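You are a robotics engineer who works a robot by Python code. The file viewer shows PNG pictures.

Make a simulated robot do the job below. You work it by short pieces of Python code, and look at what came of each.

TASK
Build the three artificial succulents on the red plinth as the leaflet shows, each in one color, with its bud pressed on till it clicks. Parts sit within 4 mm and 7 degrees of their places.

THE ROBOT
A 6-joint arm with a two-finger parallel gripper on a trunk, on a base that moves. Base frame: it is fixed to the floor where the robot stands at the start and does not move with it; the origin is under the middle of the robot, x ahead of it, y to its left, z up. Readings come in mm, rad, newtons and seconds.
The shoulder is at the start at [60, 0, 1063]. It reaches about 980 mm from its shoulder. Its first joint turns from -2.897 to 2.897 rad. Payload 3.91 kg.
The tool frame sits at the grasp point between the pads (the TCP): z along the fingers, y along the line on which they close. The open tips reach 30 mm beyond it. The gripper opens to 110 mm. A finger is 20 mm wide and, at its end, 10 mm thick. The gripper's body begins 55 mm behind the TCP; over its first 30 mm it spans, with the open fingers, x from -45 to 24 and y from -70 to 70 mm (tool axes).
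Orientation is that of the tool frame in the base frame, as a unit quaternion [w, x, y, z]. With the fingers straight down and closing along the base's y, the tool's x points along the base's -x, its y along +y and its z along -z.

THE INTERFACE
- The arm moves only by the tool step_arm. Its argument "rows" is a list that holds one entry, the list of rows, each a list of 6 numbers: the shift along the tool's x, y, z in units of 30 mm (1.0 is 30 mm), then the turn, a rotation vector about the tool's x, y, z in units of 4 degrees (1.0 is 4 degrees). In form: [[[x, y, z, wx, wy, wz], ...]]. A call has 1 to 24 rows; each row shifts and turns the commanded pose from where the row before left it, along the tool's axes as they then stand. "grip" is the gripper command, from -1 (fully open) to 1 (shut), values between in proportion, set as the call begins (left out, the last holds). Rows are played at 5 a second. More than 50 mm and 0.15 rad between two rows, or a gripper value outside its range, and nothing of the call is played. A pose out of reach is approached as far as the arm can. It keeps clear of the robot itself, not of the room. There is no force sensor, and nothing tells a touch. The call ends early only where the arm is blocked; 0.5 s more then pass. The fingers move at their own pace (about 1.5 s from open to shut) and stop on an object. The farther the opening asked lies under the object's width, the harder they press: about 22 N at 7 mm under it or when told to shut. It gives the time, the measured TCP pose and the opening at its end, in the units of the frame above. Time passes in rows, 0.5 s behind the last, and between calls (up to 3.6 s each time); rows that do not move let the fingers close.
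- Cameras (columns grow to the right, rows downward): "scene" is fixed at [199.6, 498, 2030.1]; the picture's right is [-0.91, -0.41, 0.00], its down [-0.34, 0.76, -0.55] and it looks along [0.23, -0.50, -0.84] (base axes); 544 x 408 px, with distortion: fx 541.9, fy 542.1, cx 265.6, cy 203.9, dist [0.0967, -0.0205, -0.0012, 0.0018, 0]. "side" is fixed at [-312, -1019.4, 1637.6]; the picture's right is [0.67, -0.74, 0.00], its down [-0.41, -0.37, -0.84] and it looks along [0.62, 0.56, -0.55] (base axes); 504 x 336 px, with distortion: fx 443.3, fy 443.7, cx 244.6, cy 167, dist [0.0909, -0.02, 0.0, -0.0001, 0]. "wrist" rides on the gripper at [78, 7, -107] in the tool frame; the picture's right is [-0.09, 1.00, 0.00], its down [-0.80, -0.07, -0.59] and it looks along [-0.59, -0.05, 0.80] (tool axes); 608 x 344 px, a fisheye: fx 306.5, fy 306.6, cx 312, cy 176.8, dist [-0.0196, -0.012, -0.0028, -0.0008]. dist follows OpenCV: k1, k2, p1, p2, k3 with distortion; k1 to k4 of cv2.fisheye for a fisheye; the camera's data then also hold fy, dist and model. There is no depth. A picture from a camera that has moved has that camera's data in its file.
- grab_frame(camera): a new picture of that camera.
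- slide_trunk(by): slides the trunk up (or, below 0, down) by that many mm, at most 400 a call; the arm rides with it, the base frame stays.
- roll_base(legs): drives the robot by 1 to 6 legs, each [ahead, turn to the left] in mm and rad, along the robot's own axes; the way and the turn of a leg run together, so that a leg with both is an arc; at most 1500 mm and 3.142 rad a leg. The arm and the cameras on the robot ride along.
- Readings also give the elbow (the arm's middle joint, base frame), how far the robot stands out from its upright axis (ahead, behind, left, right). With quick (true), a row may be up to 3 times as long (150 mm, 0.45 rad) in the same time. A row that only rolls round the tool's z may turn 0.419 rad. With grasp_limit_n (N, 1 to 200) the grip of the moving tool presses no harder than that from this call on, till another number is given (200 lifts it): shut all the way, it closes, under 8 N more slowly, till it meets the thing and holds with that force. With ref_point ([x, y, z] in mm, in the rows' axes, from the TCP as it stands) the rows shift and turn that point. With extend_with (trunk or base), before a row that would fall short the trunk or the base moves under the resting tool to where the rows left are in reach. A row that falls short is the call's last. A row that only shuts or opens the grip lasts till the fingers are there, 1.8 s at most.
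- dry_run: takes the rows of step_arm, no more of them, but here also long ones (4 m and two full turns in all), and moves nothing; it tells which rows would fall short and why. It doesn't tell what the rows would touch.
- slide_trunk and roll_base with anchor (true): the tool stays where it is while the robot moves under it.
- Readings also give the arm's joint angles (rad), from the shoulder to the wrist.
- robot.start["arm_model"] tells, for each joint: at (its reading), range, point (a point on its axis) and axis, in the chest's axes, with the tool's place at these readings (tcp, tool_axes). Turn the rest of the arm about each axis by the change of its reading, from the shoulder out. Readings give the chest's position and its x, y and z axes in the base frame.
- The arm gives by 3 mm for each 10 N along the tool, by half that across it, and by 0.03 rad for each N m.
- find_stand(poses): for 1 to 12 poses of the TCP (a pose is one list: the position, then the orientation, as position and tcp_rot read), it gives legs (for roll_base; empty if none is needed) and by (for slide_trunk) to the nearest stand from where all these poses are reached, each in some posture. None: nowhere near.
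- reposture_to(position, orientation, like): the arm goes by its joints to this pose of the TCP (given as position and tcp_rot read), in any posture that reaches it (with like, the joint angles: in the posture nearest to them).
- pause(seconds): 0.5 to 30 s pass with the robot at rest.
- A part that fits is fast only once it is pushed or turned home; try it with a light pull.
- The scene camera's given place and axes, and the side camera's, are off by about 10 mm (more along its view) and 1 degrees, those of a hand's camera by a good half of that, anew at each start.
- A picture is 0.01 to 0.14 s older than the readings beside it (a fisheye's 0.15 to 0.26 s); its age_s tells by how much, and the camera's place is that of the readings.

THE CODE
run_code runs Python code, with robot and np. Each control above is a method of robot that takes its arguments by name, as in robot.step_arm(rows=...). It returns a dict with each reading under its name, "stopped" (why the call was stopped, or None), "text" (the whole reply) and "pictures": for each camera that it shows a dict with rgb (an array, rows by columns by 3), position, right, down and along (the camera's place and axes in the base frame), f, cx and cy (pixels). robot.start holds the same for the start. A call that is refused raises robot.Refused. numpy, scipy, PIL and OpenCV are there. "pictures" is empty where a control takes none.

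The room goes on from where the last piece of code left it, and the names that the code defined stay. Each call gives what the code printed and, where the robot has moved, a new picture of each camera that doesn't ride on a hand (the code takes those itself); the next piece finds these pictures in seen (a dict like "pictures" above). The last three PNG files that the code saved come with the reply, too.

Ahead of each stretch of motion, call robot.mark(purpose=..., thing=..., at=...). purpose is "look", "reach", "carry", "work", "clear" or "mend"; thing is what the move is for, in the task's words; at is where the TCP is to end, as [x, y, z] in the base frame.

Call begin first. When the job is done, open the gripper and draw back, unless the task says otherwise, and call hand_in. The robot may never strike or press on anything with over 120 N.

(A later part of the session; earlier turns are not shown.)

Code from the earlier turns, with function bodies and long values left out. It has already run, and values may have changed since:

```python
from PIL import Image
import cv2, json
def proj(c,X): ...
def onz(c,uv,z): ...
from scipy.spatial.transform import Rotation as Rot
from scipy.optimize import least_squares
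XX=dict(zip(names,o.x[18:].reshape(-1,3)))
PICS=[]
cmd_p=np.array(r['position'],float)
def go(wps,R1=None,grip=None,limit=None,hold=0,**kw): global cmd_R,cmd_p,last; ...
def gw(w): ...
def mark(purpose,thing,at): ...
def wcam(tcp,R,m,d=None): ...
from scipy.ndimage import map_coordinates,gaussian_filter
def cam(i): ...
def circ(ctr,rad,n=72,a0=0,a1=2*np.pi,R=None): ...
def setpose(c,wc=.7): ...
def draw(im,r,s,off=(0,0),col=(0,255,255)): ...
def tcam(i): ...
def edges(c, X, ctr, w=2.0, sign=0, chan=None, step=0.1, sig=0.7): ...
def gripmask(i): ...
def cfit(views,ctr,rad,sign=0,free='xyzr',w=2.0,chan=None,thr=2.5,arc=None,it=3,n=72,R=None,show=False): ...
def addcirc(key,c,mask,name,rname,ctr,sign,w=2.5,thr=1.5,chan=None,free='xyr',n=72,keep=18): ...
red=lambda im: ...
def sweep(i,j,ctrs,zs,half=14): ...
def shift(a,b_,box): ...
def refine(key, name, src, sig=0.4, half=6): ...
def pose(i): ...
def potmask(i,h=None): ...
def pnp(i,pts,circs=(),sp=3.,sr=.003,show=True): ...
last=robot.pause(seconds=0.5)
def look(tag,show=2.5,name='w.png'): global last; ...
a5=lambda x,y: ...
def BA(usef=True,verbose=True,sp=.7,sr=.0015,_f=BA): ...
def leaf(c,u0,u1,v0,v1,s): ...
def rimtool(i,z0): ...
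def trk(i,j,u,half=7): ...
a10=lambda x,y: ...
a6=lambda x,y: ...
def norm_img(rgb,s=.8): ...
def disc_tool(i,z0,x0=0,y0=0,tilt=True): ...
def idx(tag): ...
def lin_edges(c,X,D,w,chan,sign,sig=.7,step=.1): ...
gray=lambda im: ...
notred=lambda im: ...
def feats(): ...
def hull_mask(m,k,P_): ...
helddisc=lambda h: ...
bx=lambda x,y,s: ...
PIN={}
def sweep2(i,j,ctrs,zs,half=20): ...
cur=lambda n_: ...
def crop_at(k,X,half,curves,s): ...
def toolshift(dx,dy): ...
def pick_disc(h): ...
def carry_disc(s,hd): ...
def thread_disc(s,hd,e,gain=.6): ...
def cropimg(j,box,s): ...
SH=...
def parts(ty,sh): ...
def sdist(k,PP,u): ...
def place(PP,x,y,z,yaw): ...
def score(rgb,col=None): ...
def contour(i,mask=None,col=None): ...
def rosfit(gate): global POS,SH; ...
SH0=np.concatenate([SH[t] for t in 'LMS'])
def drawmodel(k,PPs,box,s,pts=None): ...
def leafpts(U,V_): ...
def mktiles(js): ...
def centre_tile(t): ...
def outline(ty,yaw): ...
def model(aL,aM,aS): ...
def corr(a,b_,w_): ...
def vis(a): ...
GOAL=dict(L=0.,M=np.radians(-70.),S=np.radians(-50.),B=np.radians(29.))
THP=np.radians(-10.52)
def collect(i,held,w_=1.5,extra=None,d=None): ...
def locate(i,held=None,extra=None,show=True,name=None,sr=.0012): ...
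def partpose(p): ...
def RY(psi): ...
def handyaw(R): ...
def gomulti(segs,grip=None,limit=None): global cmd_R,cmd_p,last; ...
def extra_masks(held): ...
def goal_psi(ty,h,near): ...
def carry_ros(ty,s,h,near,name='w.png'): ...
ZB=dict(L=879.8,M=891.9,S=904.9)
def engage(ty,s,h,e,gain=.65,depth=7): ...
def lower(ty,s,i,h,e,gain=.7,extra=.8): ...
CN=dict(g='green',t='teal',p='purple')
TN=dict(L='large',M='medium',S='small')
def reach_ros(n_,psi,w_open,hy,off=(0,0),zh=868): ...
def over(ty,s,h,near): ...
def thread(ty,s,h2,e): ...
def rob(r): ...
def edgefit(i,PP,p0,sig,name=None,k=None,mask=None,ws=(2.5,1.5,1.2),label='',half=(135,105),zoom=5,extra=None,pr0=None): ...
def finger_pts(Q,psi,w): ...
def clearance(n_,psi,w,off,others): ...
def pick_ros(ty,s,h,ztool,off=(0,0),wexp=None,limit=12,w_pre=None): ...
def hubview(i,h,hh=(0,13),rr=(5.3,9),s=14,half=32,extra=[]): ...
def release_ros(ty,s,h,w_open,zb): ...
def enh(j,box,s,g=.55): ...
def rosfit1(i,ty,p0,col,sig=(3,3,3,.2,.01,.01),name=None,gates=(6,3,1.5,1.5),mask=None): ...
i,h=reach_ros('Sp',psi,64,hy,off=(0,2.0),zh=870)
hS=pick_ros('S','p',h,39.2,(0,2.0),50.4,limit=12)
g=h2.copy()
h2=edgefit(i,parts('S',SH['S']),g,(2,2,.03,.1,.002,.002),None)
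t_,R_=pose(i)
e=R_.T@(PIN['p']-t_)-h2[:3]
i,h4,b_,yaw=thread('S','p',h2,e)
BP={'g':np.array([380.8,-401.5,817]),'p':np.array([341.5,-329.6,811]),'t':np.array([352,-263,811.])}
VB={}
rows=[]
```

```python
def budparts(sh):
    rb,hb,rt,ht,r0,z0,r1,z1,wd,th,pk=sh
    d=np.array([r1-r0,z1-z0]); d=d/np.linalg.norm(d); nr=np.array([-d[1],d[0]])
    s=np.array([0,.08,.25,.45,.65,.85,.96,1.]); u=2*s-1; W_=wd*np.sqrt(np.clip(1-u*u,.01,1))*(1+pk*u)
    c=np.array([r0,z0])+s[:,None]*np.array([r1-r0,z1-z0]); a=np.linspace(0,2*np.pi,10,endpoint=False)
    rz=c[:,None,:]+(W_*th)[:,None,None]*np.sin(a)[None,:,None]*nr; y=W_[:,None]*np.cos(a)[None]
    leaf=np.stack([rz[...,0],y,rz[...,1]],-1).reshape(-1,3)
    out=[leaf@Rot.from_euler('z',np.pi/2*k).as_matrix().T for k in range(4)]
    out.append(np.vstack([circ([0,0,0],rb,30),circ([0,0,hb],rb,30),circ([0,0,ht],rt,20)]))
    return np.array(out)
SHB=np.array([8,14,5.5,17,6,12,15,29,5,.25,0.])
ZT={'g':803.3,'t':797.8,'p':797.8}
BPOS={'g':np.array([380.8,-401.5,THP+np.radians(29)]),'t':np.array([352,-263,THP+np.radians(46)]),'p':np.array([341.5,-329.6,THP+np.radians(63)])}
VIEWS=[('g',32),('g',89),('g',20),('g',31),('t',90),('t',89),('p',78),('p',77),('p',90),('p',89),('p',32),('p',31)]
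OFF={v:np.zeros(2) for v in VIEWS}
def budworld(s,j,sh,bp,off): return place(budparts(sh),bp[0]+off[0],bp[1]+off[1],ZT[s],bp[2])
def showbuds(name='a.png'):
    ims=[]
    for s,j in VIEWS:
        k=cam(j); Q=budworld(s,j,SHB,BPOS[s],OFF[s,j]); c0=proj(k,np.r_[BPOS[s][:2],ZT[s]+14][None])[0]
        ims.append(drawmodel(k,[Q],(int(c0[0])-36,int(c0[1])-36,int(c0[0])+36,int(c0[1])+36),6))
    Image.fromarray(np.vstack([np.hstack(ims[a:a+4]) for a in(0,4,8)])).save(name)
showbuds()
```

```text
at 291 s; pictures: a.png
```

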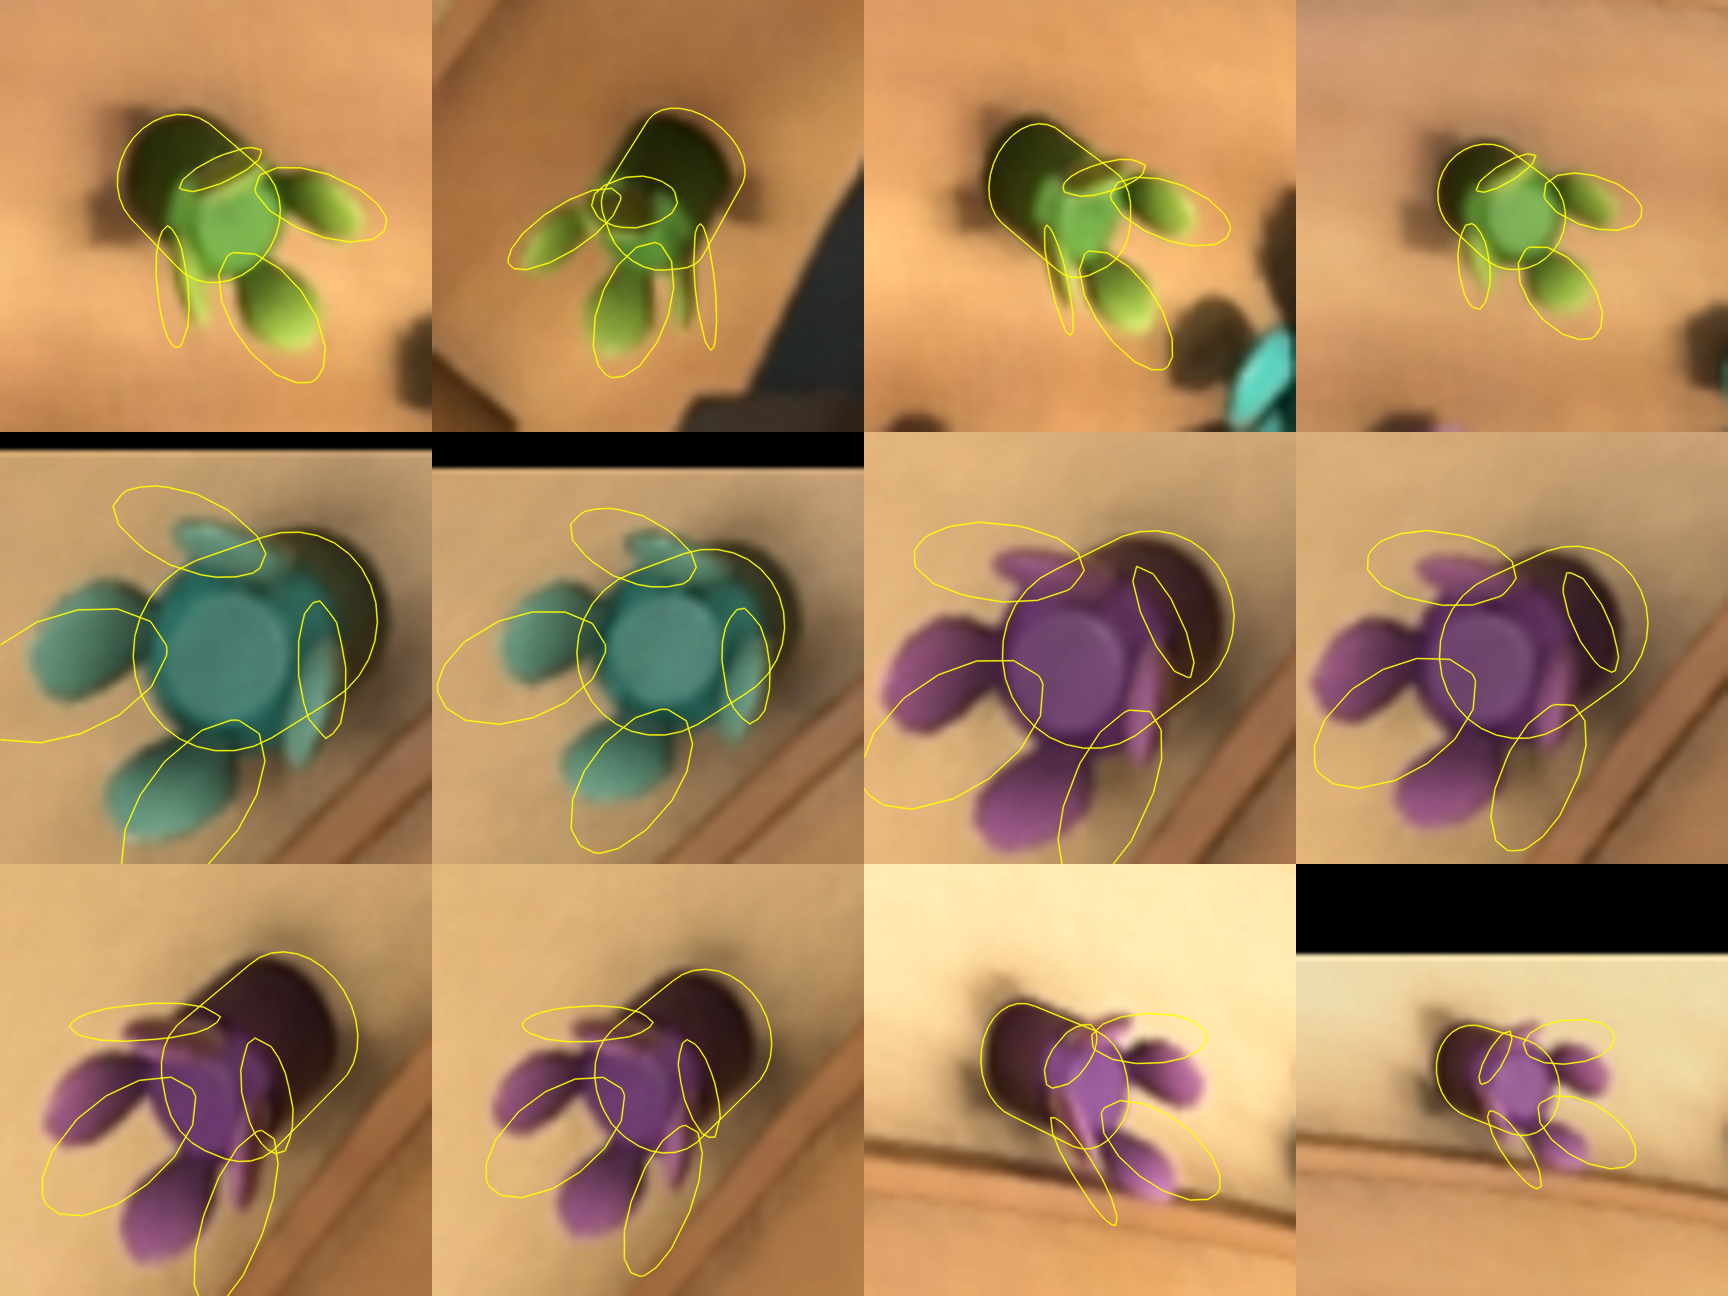

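```python
def budcontour(j,s,c0,half=40):
    rgb=PICS[j]['rgb'].astype(float); im=gaussian_filter(rgb,(.5,.5,0)); R_,G_,B_=im[...,0],im[...,1],im[...,2]
    x0,y0=max(0,int(c0[0])-half),max(0,int(c0[1])-half); x1,y1=min(608,int(c0[0])+half),min(344,int(c0[1])+half)
    bg=np.median(im[y0:y1,x0:x1].reshape(-1,3),0)
    if s=='p': sc=(B_-G_)-.55*(bg[2]-bg[1])
    else: sc=(G_-R_)-.42*(bg[1]-bg[0])
    if s=='p': sc=(B_-G_)/(G_+25)-.45*(bg[2]-bg[1])/(bg[1]+25)
    else: sc=(G_-R_)/(R_+25)-.45*(bg[1]-bg[0])/(bg[0]+25)
    dk=(.42*bg[0]-R_)/bg[0]
    S_=cv2.resize(np.maximum(sc,dk)[y0:y1,x0:x1].astype(np.float32),None,fx=4,fy=4,interpolation=cv2.INTER_CUBIC)
    cs,_=cv2.findContours((S_>0).astype(np.uint8),cv2.RETR_EXTERNAL,cv2.CHAIN_APPROX_NONE)
    c=min([c for c in cs if len(c)>60],key=lambda c:np.linalg.norm(c[:,0,:].mean(0)/4+[x0,y0]-c0))
    u=(c[::6,0,:]+.5)/4-.5+[x0,y0]; return u
CT={}
for s,j in VIEWS: CT[s,j]=budcontour(j,s,proj(cam(j),np.r_[BPOS[s][:2],ZT[s]+14][None])[0])
KK={v:cam(v[1]) for v in VIEWS}
SHB=np.array([7,13,4.5,16,6,12,11.5,27,4.5,.25,0.])
BPOS['t'][2]=THP+np.radians(40); BPOS['p'][2]=THP+np.radians(40); BPOS['t'][:2]+=[1,1]
def unp(x): return x[:11],{s:x[11+3*a:14+3*a] for a,s in enumerate('gtp')},{v:x[20+2*a:22+2*a] for a,v in enumerate(VIEWS)}
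def resb(x):
    sh,bp,off=unp(x)
    return np.concatenate([rob(sdist(KK[v],budworld(v[0],v[1],sh,bp[v[0]],off[v]),CT[v])/.7) for v in VIEWS]+[x[20:]/1.,(sh-SH0)/np.array([2,2,1,2,2,3,3,4,2,.1,.2])])
SH0=SHB.copy()
x=np.r_[SHB,BPOS['g'],BPOS['t'],BPOS['p'],np.zeros(2*len(VIEWS))]
o=least_squares(resb,x,x_scale=np.r_[np.ones(9),.1,.1,np.tile([1,1,.1],3),np.ones(2*len(VIEWS))],max_nfev=40)
SHB,BPOS,OFF=unp(o.x); print(SHB.round(2),{s:(BPOS[s][:2].round(1),round(np.degrees(BPOS[s][2]-THP),1)) for s in 'gtp'},o.x[20:].round(1),np.median(np.abs(o.fun)))
def showbuds(name='a.png'):
    ims=[]
    for s,j in VIEWS:
        k=cam(j); Q=budworld(s,j,SHB,BPOS[s],OFF[s,j]); c0=proj(k,np.r_[BPOS[s][:2],ZT[s]+14][None])[0]
        ims.append(drawmodel(k,[Q],(int(c0[0])-36,int(c0[1])-36,int(c0[0])+36,int(c0[1])+36),6,CT[s,j]))
    Image.fromarray(np.vstack([np.hstack(ims[a:a+4]) for a in(0,4,8)])).save(name)
showbuds()
```

```text
[ 7.52 15.45  4.5  16.    6.42 14.94 11.95 26.7   4.78  0.28  0.19] {'g': (array([ 379.8, -402.4]), np.float64(31.0)), 't': (array([ 353., -262.]), np.float64(29.6)), 'p': (array([ 340.5, -330.7]), np.float64(29.5))} [ 0.7  1.8 -0.4 -1.7 -0.6 -0.7  0.3  0.6 -0.1 -0.3  0.1  0.3  0.7  0.  -0.9 -0.8 -0.5 -0.7 -0.4 -0.3  0.6  1.5  0.5  0.3] 0.36984770440619685
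at 291 s; pictures: a.png
```

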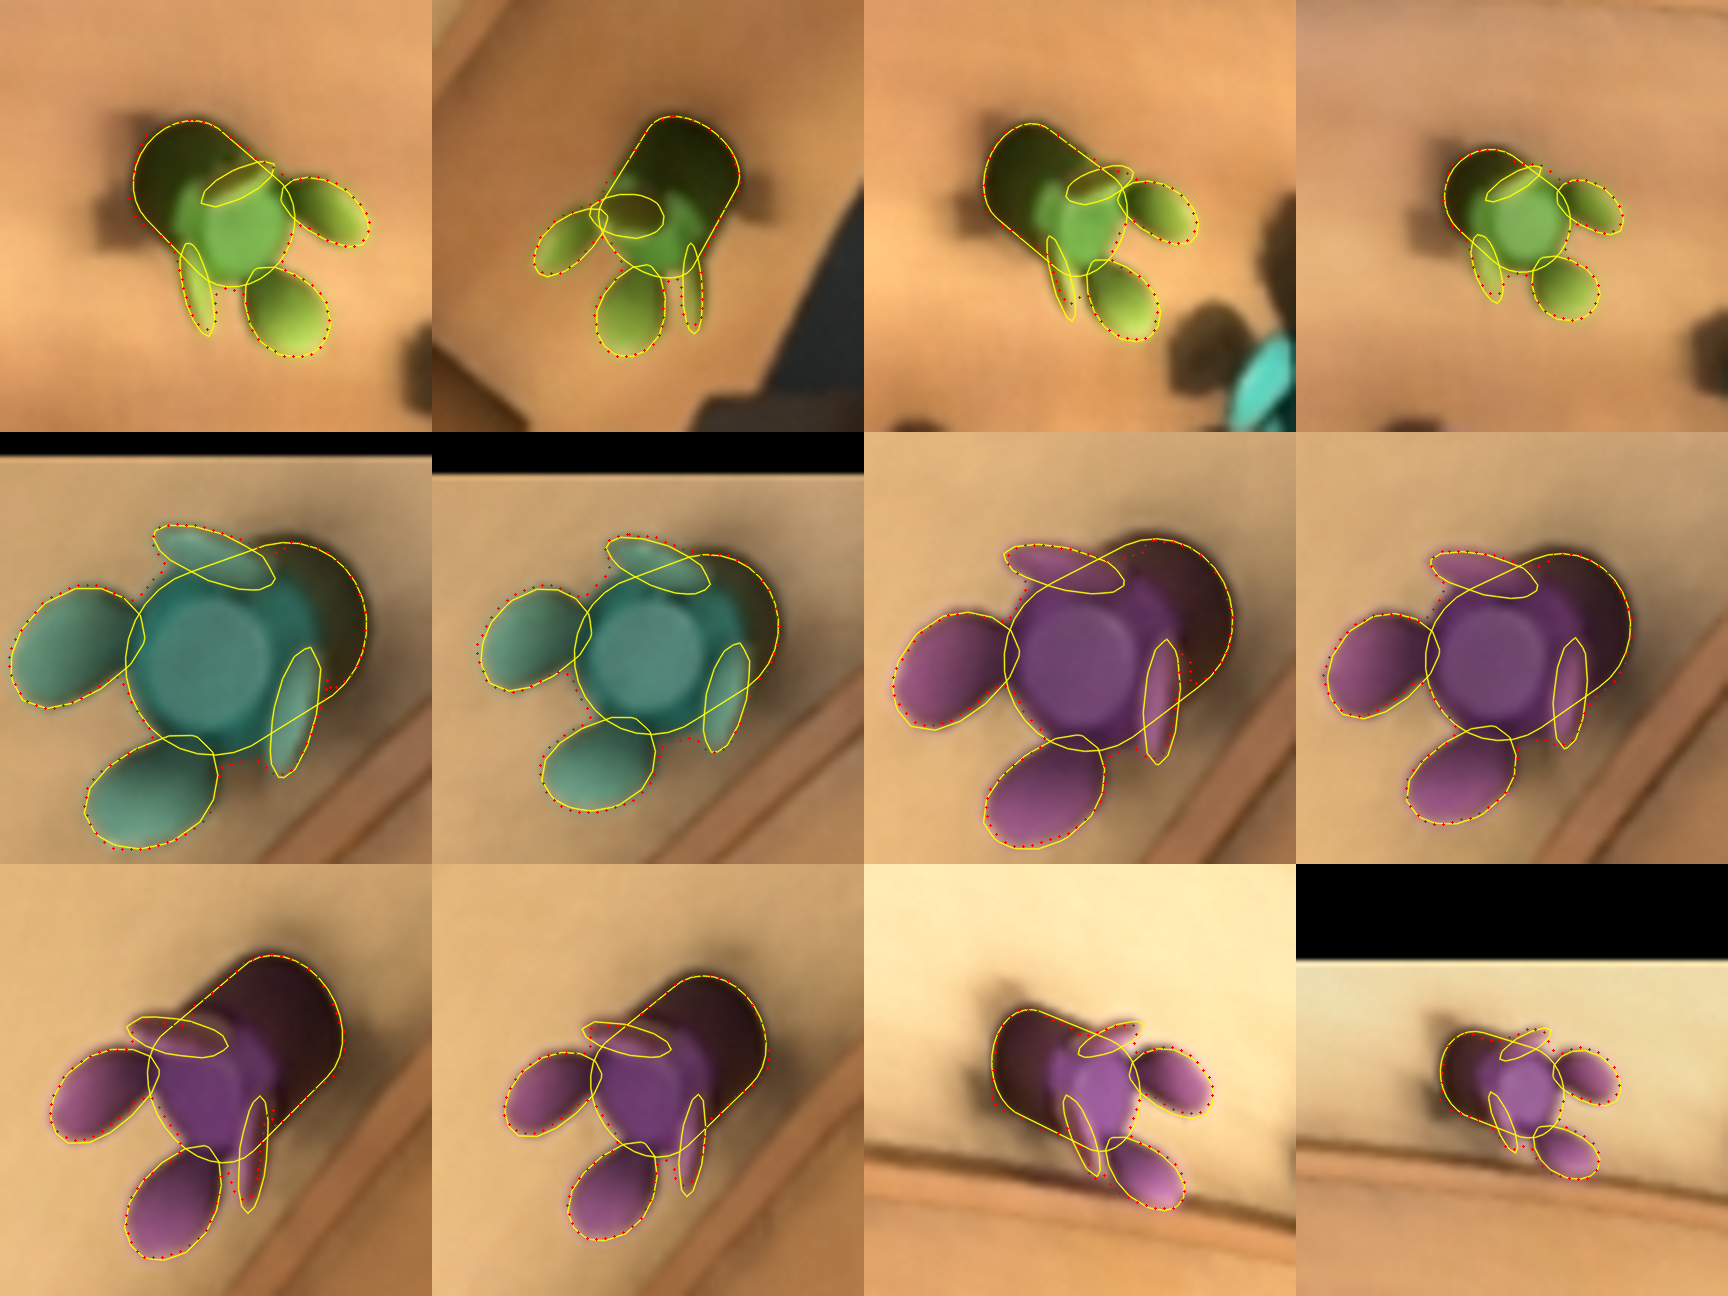

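```python
print([(j,c['tag']) for j,c in enumerate(PICS[:48])])
ims=[cropimg(j,(180,20,440,260),3) for j in (idx('stg_hover'),idx('stg_grip'),idx('stg_grip')+1,idx('stg_grip')+3)]
Image.fromarray(np.vstack([np.hstack(ims[:2]),np.hstack(ims[2:])])).save('a.png')
```

```text
[(0, 'after_base'), (1, 'over_tray'), (2, 'potC_hover'), (3, 'potC_pre'), (4, 'potC_grip'), (5, 'potC_mid'), (6, 'potC_over'), (7, 'same'), (8, 'potC_over2'), (9, 'potC_down'), (10, 'potB_hover'), (11, 'potB_grip'), (12, 'potB_over'), (13, 'potB_down'), (14, 'potA_hover'), (15, 'potA_grip'), (16, 'potA_over'), (17, 'potA_down'), (18, 'potA_down2'), (19, 'stg_hover'), (20, 'stg_grip'), (21, 'stg_high'), (22, 'stg_over'), (23, 'stg_over2'), (24, 'stg_in'), (25, 'stg_rel'), (26, 'stt_hover'), (27, 'stt_grip'), (28, 'stt_over'), (29, 'stt_in'), (30, 'stt_rel'), (31, 'stp_hover'), (32, 'stp_grip'), (33, 'stp_over'), (34, 'stp_in'), (35, 'stp_rel'), (36, 'dC_hover'), (37, 'dC_grip'), (38, 'dC_over'), (39, 'dC_on'), (40, 'dC_down'), (41, 'dC_rel'), (42, 'dB_hover'), (43, 'd_grip'), (44, 'd_over_t'), (45, 'd_on_t'), (46, 'd_down_t'), (47, 'dA_hover')]
at 291 s; pictures: a.png
```

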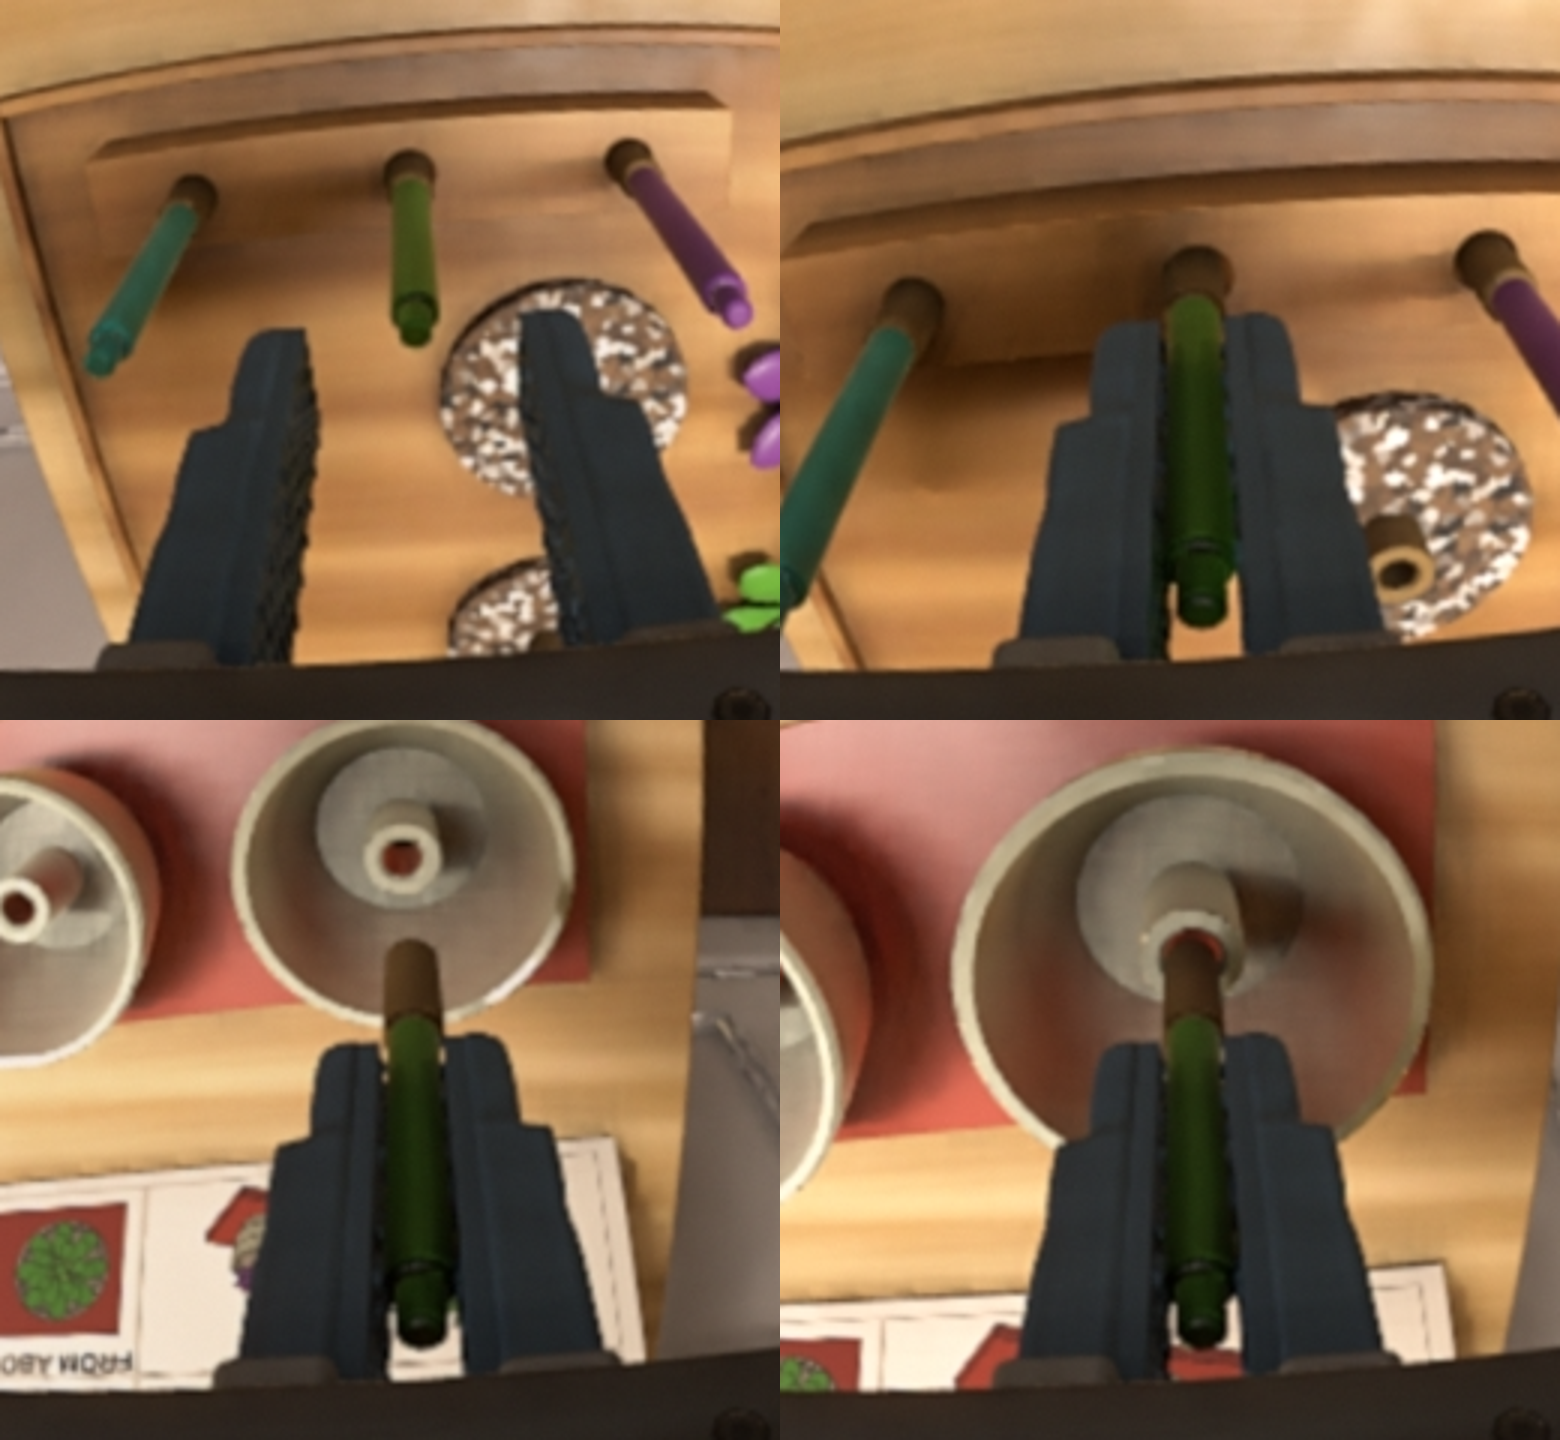

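```python
def enhcam(j,g=.55,gain=None,X=None):
    k=cam(j); a=k['rgb']/255.
    if gain is None:
        u=proj(k,X[None])[0].astype(int); gain=.62/np.percentile(a[max(0,u[1]-18):u[1]+18,max(0,u[0]-18):u[0]+18].max(-1),85)
    k['rgb']=(np.clip(a*gain,0,1)**.8*255); return k
def pinview(j,s,P,zsh=921.8,half=24,sc=12,draw=True):
    k=enhcam(j,X=P-[0,0,5]); cs=[circ(P,2.4,24),circ(P-[0,0,1],3,30),circ([P[0],P[1],zsh],4.5,40),circ([P[0],P[1],zsh],9.2,60)] if draw else []
    return crop_at(k,(P-[0,0,6])[None],half,cs,sc)
print(PIN)
V_={'g':['Sg_rel','St_over','St_rel'],'t':['St_rel','Sp_over','Mp_rel'],'p':['Sp_rel','St_rel','Mp_rel']}
Image.fromarray(np.vstack([np.hstack([pinview(idx(t),s,PIN[s]) for t in V_[s]]) for s in 'gtp'])).save('a.png')
```

```text
{'g': array([545.39798624, 181.41932231, 930.4       ]), 't': array([521.42339053,  53.01717939, 930.4       ]), 'p': array([497.41989806, -74.58595605, 930.4       ])}
at 291 s; pictures: a.png
```

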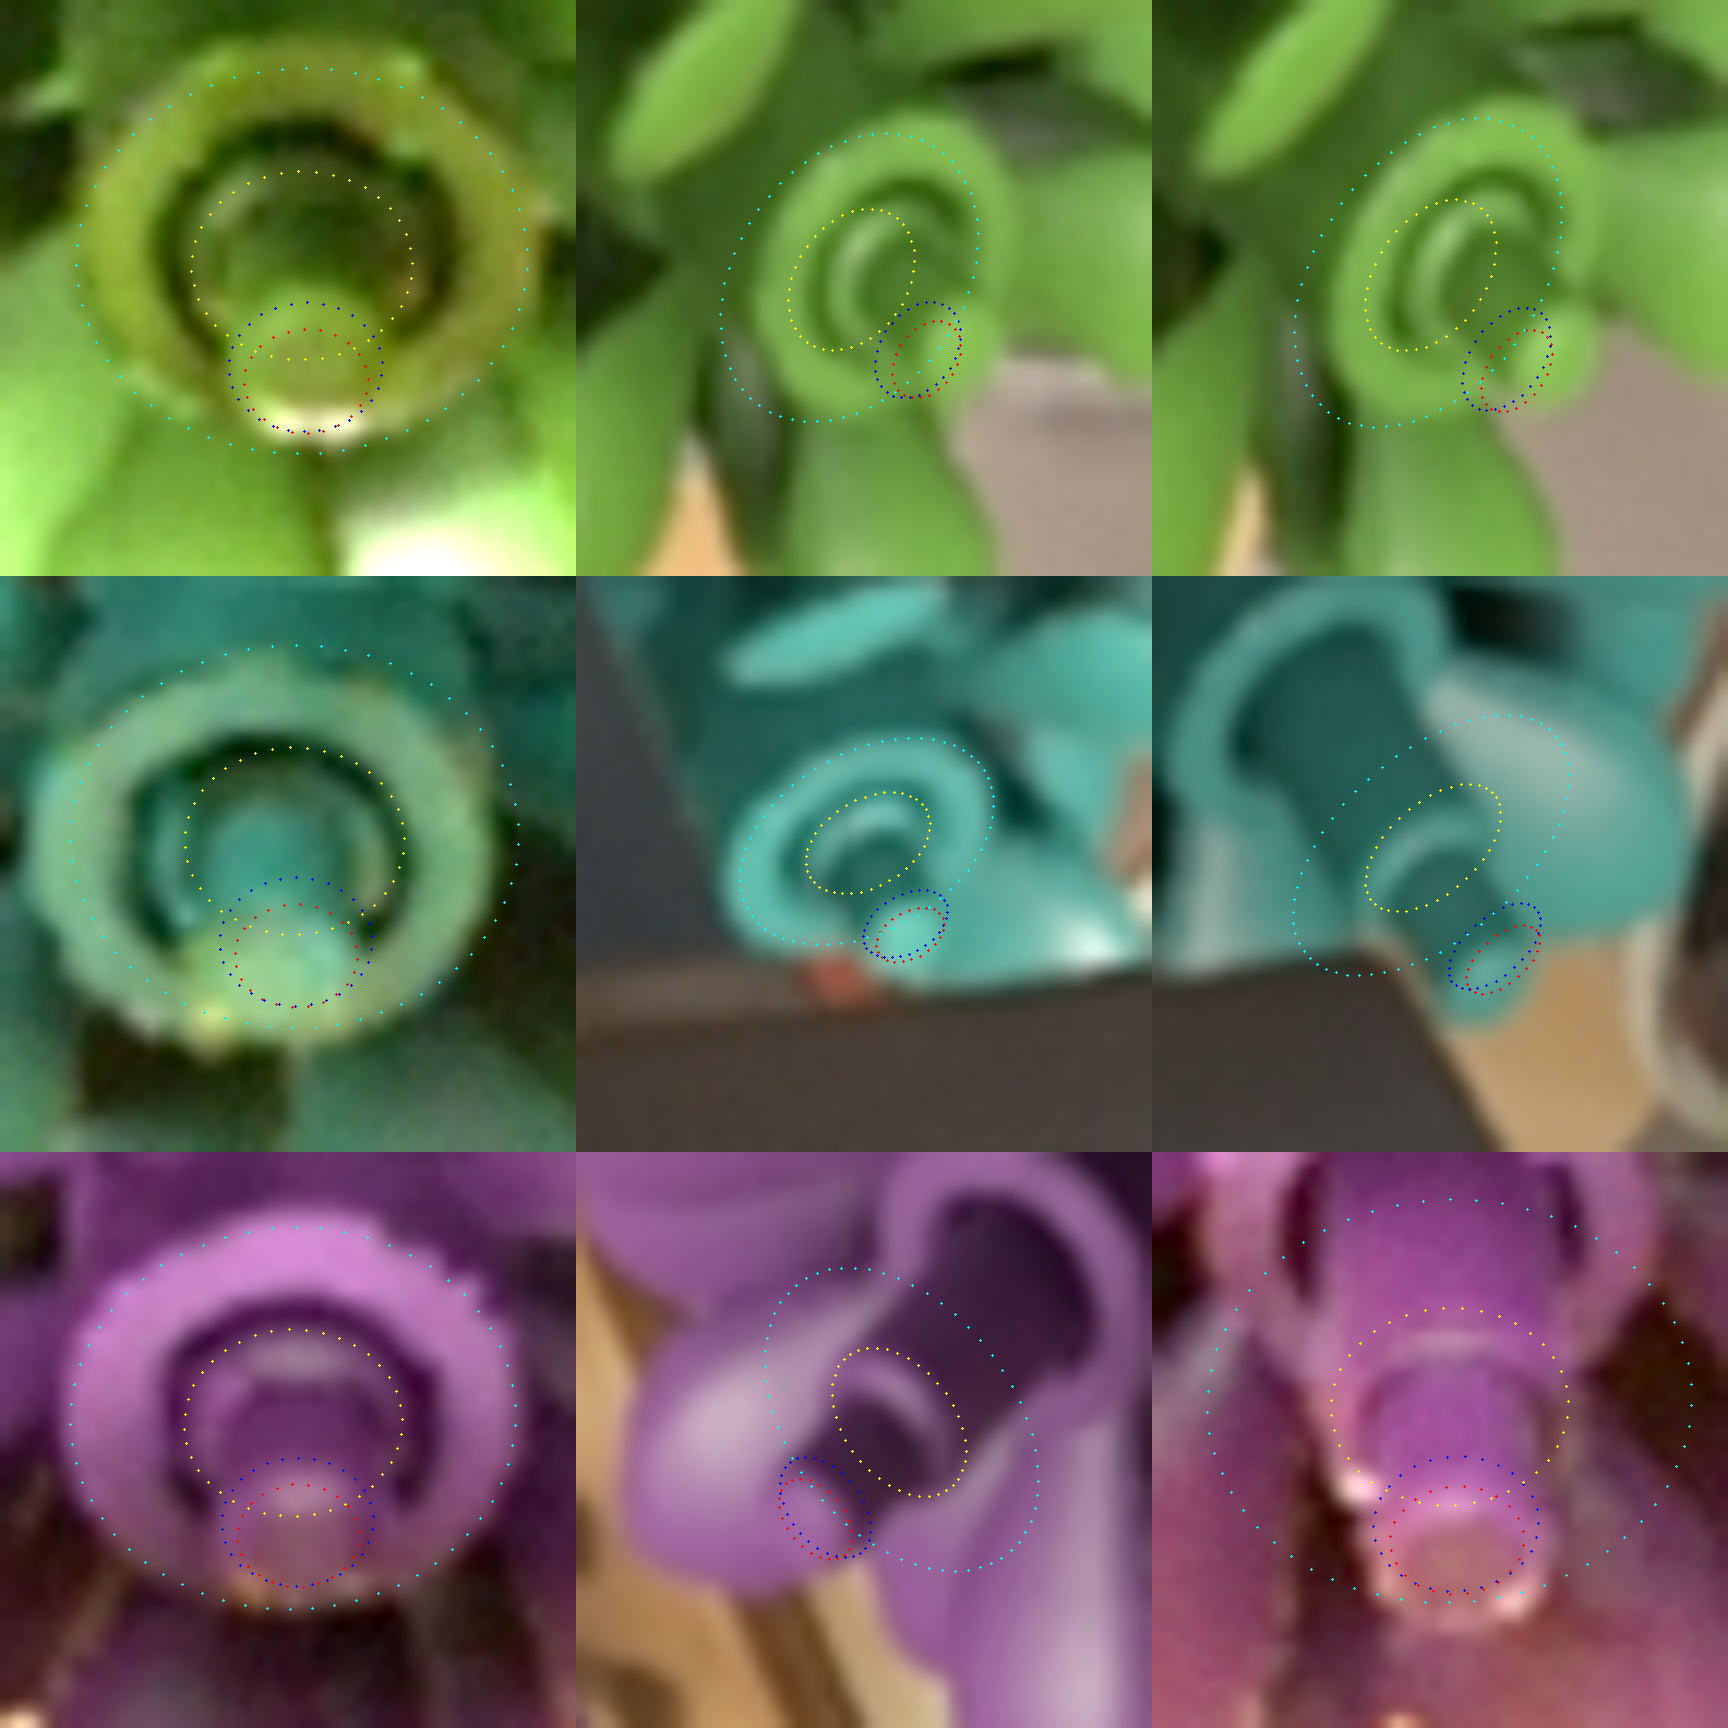

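```python
def ringedges(k,C,r,sign,w=.9,n=48):
    im=gaussian_filter(np.log(k['rgb'].astype(float)@[.3,.5,.2]+6),.6); a=np.linspace(0,2*np.pi,n,endpoint=False); D=np.c_[np.cos(a),np.sin(a),0*a]
    s=np.arange(-w,w+.01,.05); X=C+D[:,None,:]*(r+s)[None,:,None]; U=proj(k,X.reshape(-1,3)).reshape(n,-1,2)
    f=map_coordinates(im,[U[...,1],U[...,0]],order=3,mode='nearest'); g=sign*np.gradient(f,axis=1)*20; j=g.argmax(1); q=np.arange(n); st=g[q,j]
    ok=(j>0)&(j<len(s)-1)&(st>.13); return U[q,j][ok],st[ok]
def ringres(k,C,r,u):
    X=onz(k,u,C[2]) if False else np.array([onz(k,v,C[2]) for v in u]).reshape(-1,3)
    return np.linalg.norm(X[:,:2]-C[:2],axis=1)-r
```

```text
at 291 s; pictures: none, as the robot has not moved
```

```python
def ringres(k,C,r,u): return np.linalg.norm(onz(k,u,C[2])[:,:2]-C[:2],axis=1)-r
HV={'g':['Sg_down','Sg_rel','St_over','St_on','St_down','St_rel'],'t':['St_rel','Sp_over'],'p':['Sp_down','Sp_rel']}
HUB={'g':np.array([544.8,182.5]),'t':np.array([521.6,51.9]),'p':PIN['p'][:2].copy()}; ZH=922.; RI,RO=5.7,9.3
for it in range(4):
    E=[]
    for s in 'gtp':
        for t in HV[s]:
            k=cam(idx(t)); C=np.r_[HUB[s],ZH]
            for r,sg,nm in((RI,1,0),(RO,-1,1)):
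                u,st=ringedges(k,C,r,sg,w=1.1 if it==0 else .7)
                if len(u): E.append((s,k,nm,u,np.clip(st/.4,.3,1),t))
    def rs(x): return np.concatenate([rob(ringres(k,np.r_[x[3+2*'gtp'.index(s):5+2*'gtp'.index(s)],x[0]],x[1+nm],u)/.2*wt) for s,k,nm,u,wt,t in E])
    o=least_squares(rs,np.r_[ZH,RI,RO,HUB['g'],HUB['t'],HUB['p']]); ZH,RI,RO=o.x[:3]; HUB={s:o.x[3+2*a:5+2*a] for a,s in enumerate('gtp')}
print(round(ZH,2),round(RI,2),round(RO,2),{s:(HUB[s].round(2),(HUB[s]-XX['rim'+s][:2]).round(2)) for s in 'gtp'},np.median(np.abs(o.fun))*.2,[(t,nm,len(u)) for s,k,nm,u,wt,t in E])
def pinview(j,s,P,half=22,sc=13,draw=True):
    k=enhcam(j,X=P-[0,0,5]); cs=[circ(P,2.1,24),circ(P-[0,0,1],3,30),circ([P[0],P[1],ZH],4.5,40),circ([*HUB[s],ZH],RO,60)] if draw else []
    return crop_at(k,(P-[0,0,6])[None],half,cs,sc)
V_={'g':['Sg_rel','St_over','St_rel'],'t':['St_rel','Sp_over','Mp_rel'],'p':['Sp_rel','St_rel','Mp_rel']}
Image.fromarray(np.vstack([np.hstack([pinview(idx(t),s,np.r_[HUB[s],931.3]) for t in V_[s]]) for s in 'gtp'])).save('a.png')
```

```text
923.1 5.95 9.65 {'g': (array([544.24, 183.01]), array([-1.1 ,  1.69])), 't': (array([521.18,  51.57]), array([-0.24, -1.84])), 'p': (array([496.81, -74.86]), array([-0.61, -0.27]))} 0.13246086470103044 [('Sg_down', 0, 38), ('Sg_down', 1, 32), ('Sg_rel', 0, 33), ('Sg_rel', 1, 29), ('St_over', 0, 40), ('St_over', 1, 30), ('St_on', 0, 41), ('St_on', 1, 36), ('St_down', 0, 39), ('St_down', 1, 31), ('St_rel', 0, 37), ('St_rel', 1, 31), ('St_rel', 0, 37), ('St_rel', 1, 39), ('Sp_over', 0, 35), ('Sp_over', 1, 38), ('Sp_down', 0, 38), ('Sp_down', 1, 46), ('Sp_rel', 0, 36), ('Sp_rel', 1, 48)]
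at 291 s; pictures: a.png
```

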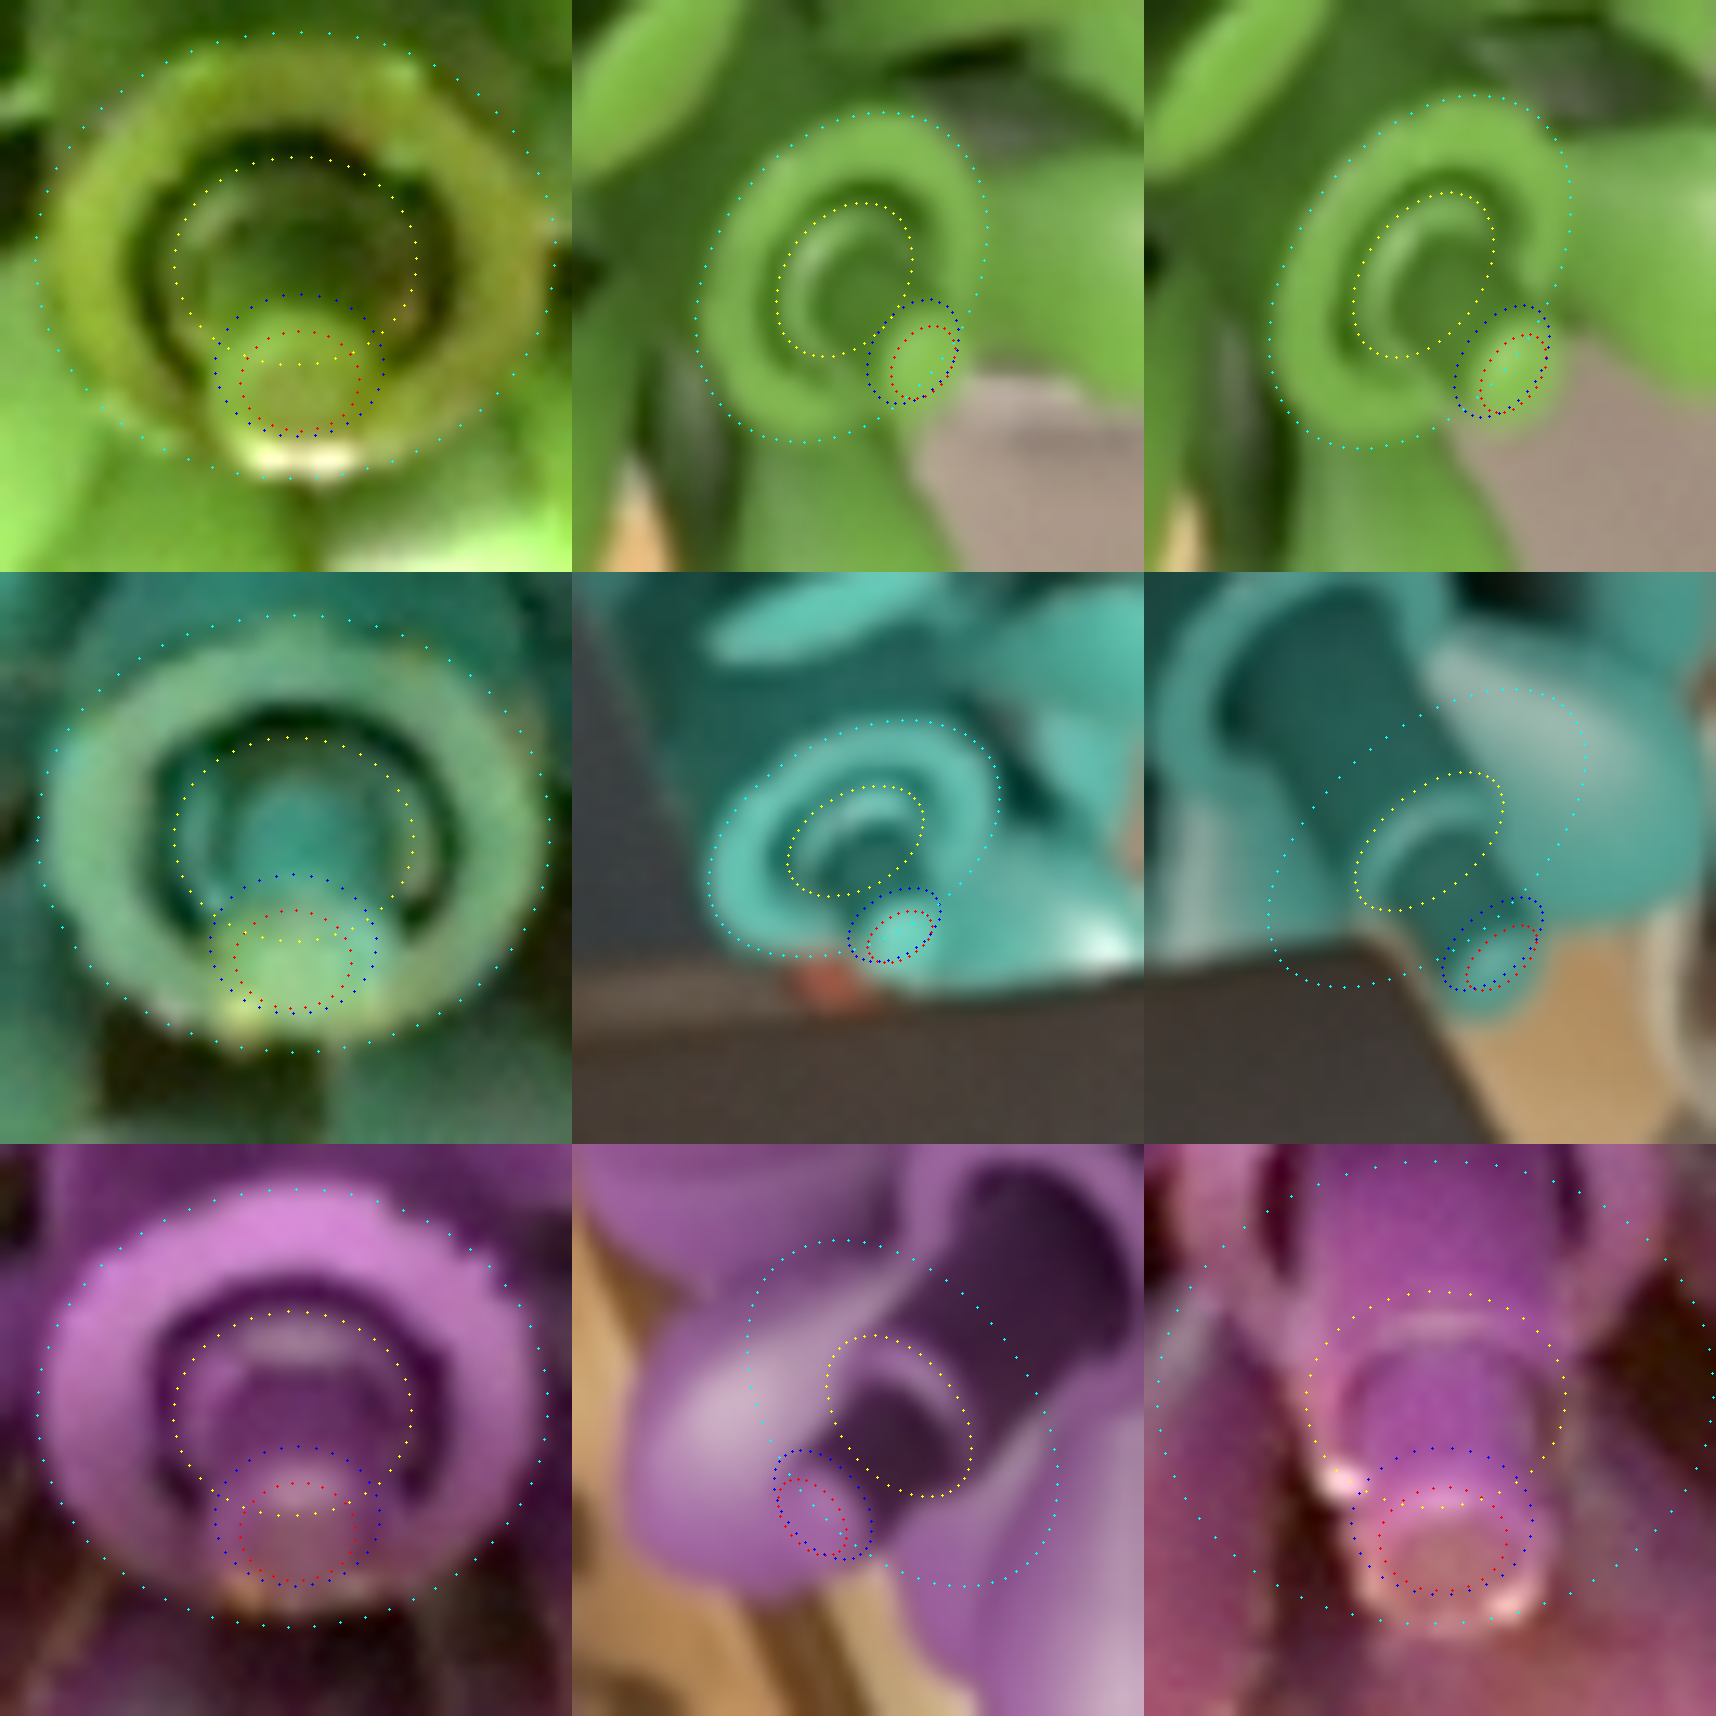

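```python
ZPIN=932.5; ZSEAT=923.1
for s in 'gtp': PIN[s]=np.r_[HUB[s],ZPIN]
k=cam(89); C_=onz(k,np.array([[245/2.5,555/2.5],[296/2.5,598/2.5]]),803.3); R1=RY(np.radians(-15))
print(C_.round(1),((C_-np.r_[BPOS['g'][:2],803.3])@R1).round(1))
GOAL['B']=np.radians(29.7)
_parts=parts
def parts(ty,sh): return budparts(sh) if ty=='B' else _parts(ty,sh)
SH['B']=SHB; TN['B']='bud'
def budfit(i,s,p0,sig=(3,3,1.5,.2,.005,.005),name='a.png',col=True):
    k=tcam(i); PP=budparts(SH['B']); p0=np.array(p0,float); p=p0.copy(); sig=np.array(sig,float); mk=lambda p:PP@partpose(p)[1].T+p[:3]
    if col:
        u=budcontour(i,s,proj(k,(p0[:3]-[0,0,14])[None])[0],45); m=cv2.dilate(gripmask(i),np.ones((3,3),np.uint8))
        u=u[m[u[:,1].round().astype(int),u[:,0].round().astype(int)]==0]
        for gate in(8,3,1.5):
            uu=u[np.abs(sdist(k,mk(p),u))<gate]
            o=least_squares(lambda p:np.r_[rob(sdist(k,mk(p),uu)/.6),(p-p0)/sig],p,x_scale=[1,1,1,.03,.03,.03]); p=o.x
        print('bud colour fit',p[:3].round(2),'yaw',round(np.degrees(p[3]),1),'tilt',np.degrees(p[4:]).round(1),'n',len(uu),'med',round(np.median(np.abs(o.fun[:len(uu)]))*.6,2))
    sig[2]=.03
    return edgefit(i,PP,p,sig,name,label=PICS[i]['tag'],half=(60,50),zoom=10,ws=(2,1.3,1.1))
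def reach_bud(s,w_open,dz=70):
    p=cmd_p.copy(); R1=RY(np.radians(-15)); Q=np.r_[BPOS[s][:2],0]-np.array([0,1.5,0]); zh=ZT[s]+dz+3.5
    mark('reach',f'{CN[s]} bud',[BPOS[s][0],BPOS[s][1],ZT[s]+45])
    go([[p[0],p[1],1010],[Q[0],Q[1],990],[Q[0],Q[1],zh]],R1,v=48,acc=15,blend=[30,90],rot=(.2,.9),grip=gw(w_open))
    i=look('B'+s+'_hover',2.5)
    return i,budfit(i,s,[0,0,last['position'][2]+.5-ZT[s],BPOS[s][2]-THP+np.radians(15),0,0])
assert (((C_-np.r_[BPOS['g'][:2],803.3])@R1)[:,1]<-45).all()
i,h=reach_bud('g',64)
```

```text
[[ 348.3 -483.4  803.3]
 [ 375.7 -488.9  803.3]] [[ -6.5 -86.7   0. ]
 [-33.5 -79.9   0. ]]
t=293.7 pos=[378.6, -401.8, 874.5] err=[-1.2  2.1 -2.3] rerr=[-0.0004 -0.002  -0.0043] w=64.4 stop=None chestz=1062.1
bud colour fit [-0.81  1.49 72.12] yaw 45.1 tilt [-0.2 -0.2] n 97 med 0.22
Bg_hover edge fit [-0.7   1.58 72.12] yaw 45.2 tilt [-0.2 -0.1] infl 0.42 n 105 med 0.2
at 294 s; pictures: scene, side, w.png, a.png
```

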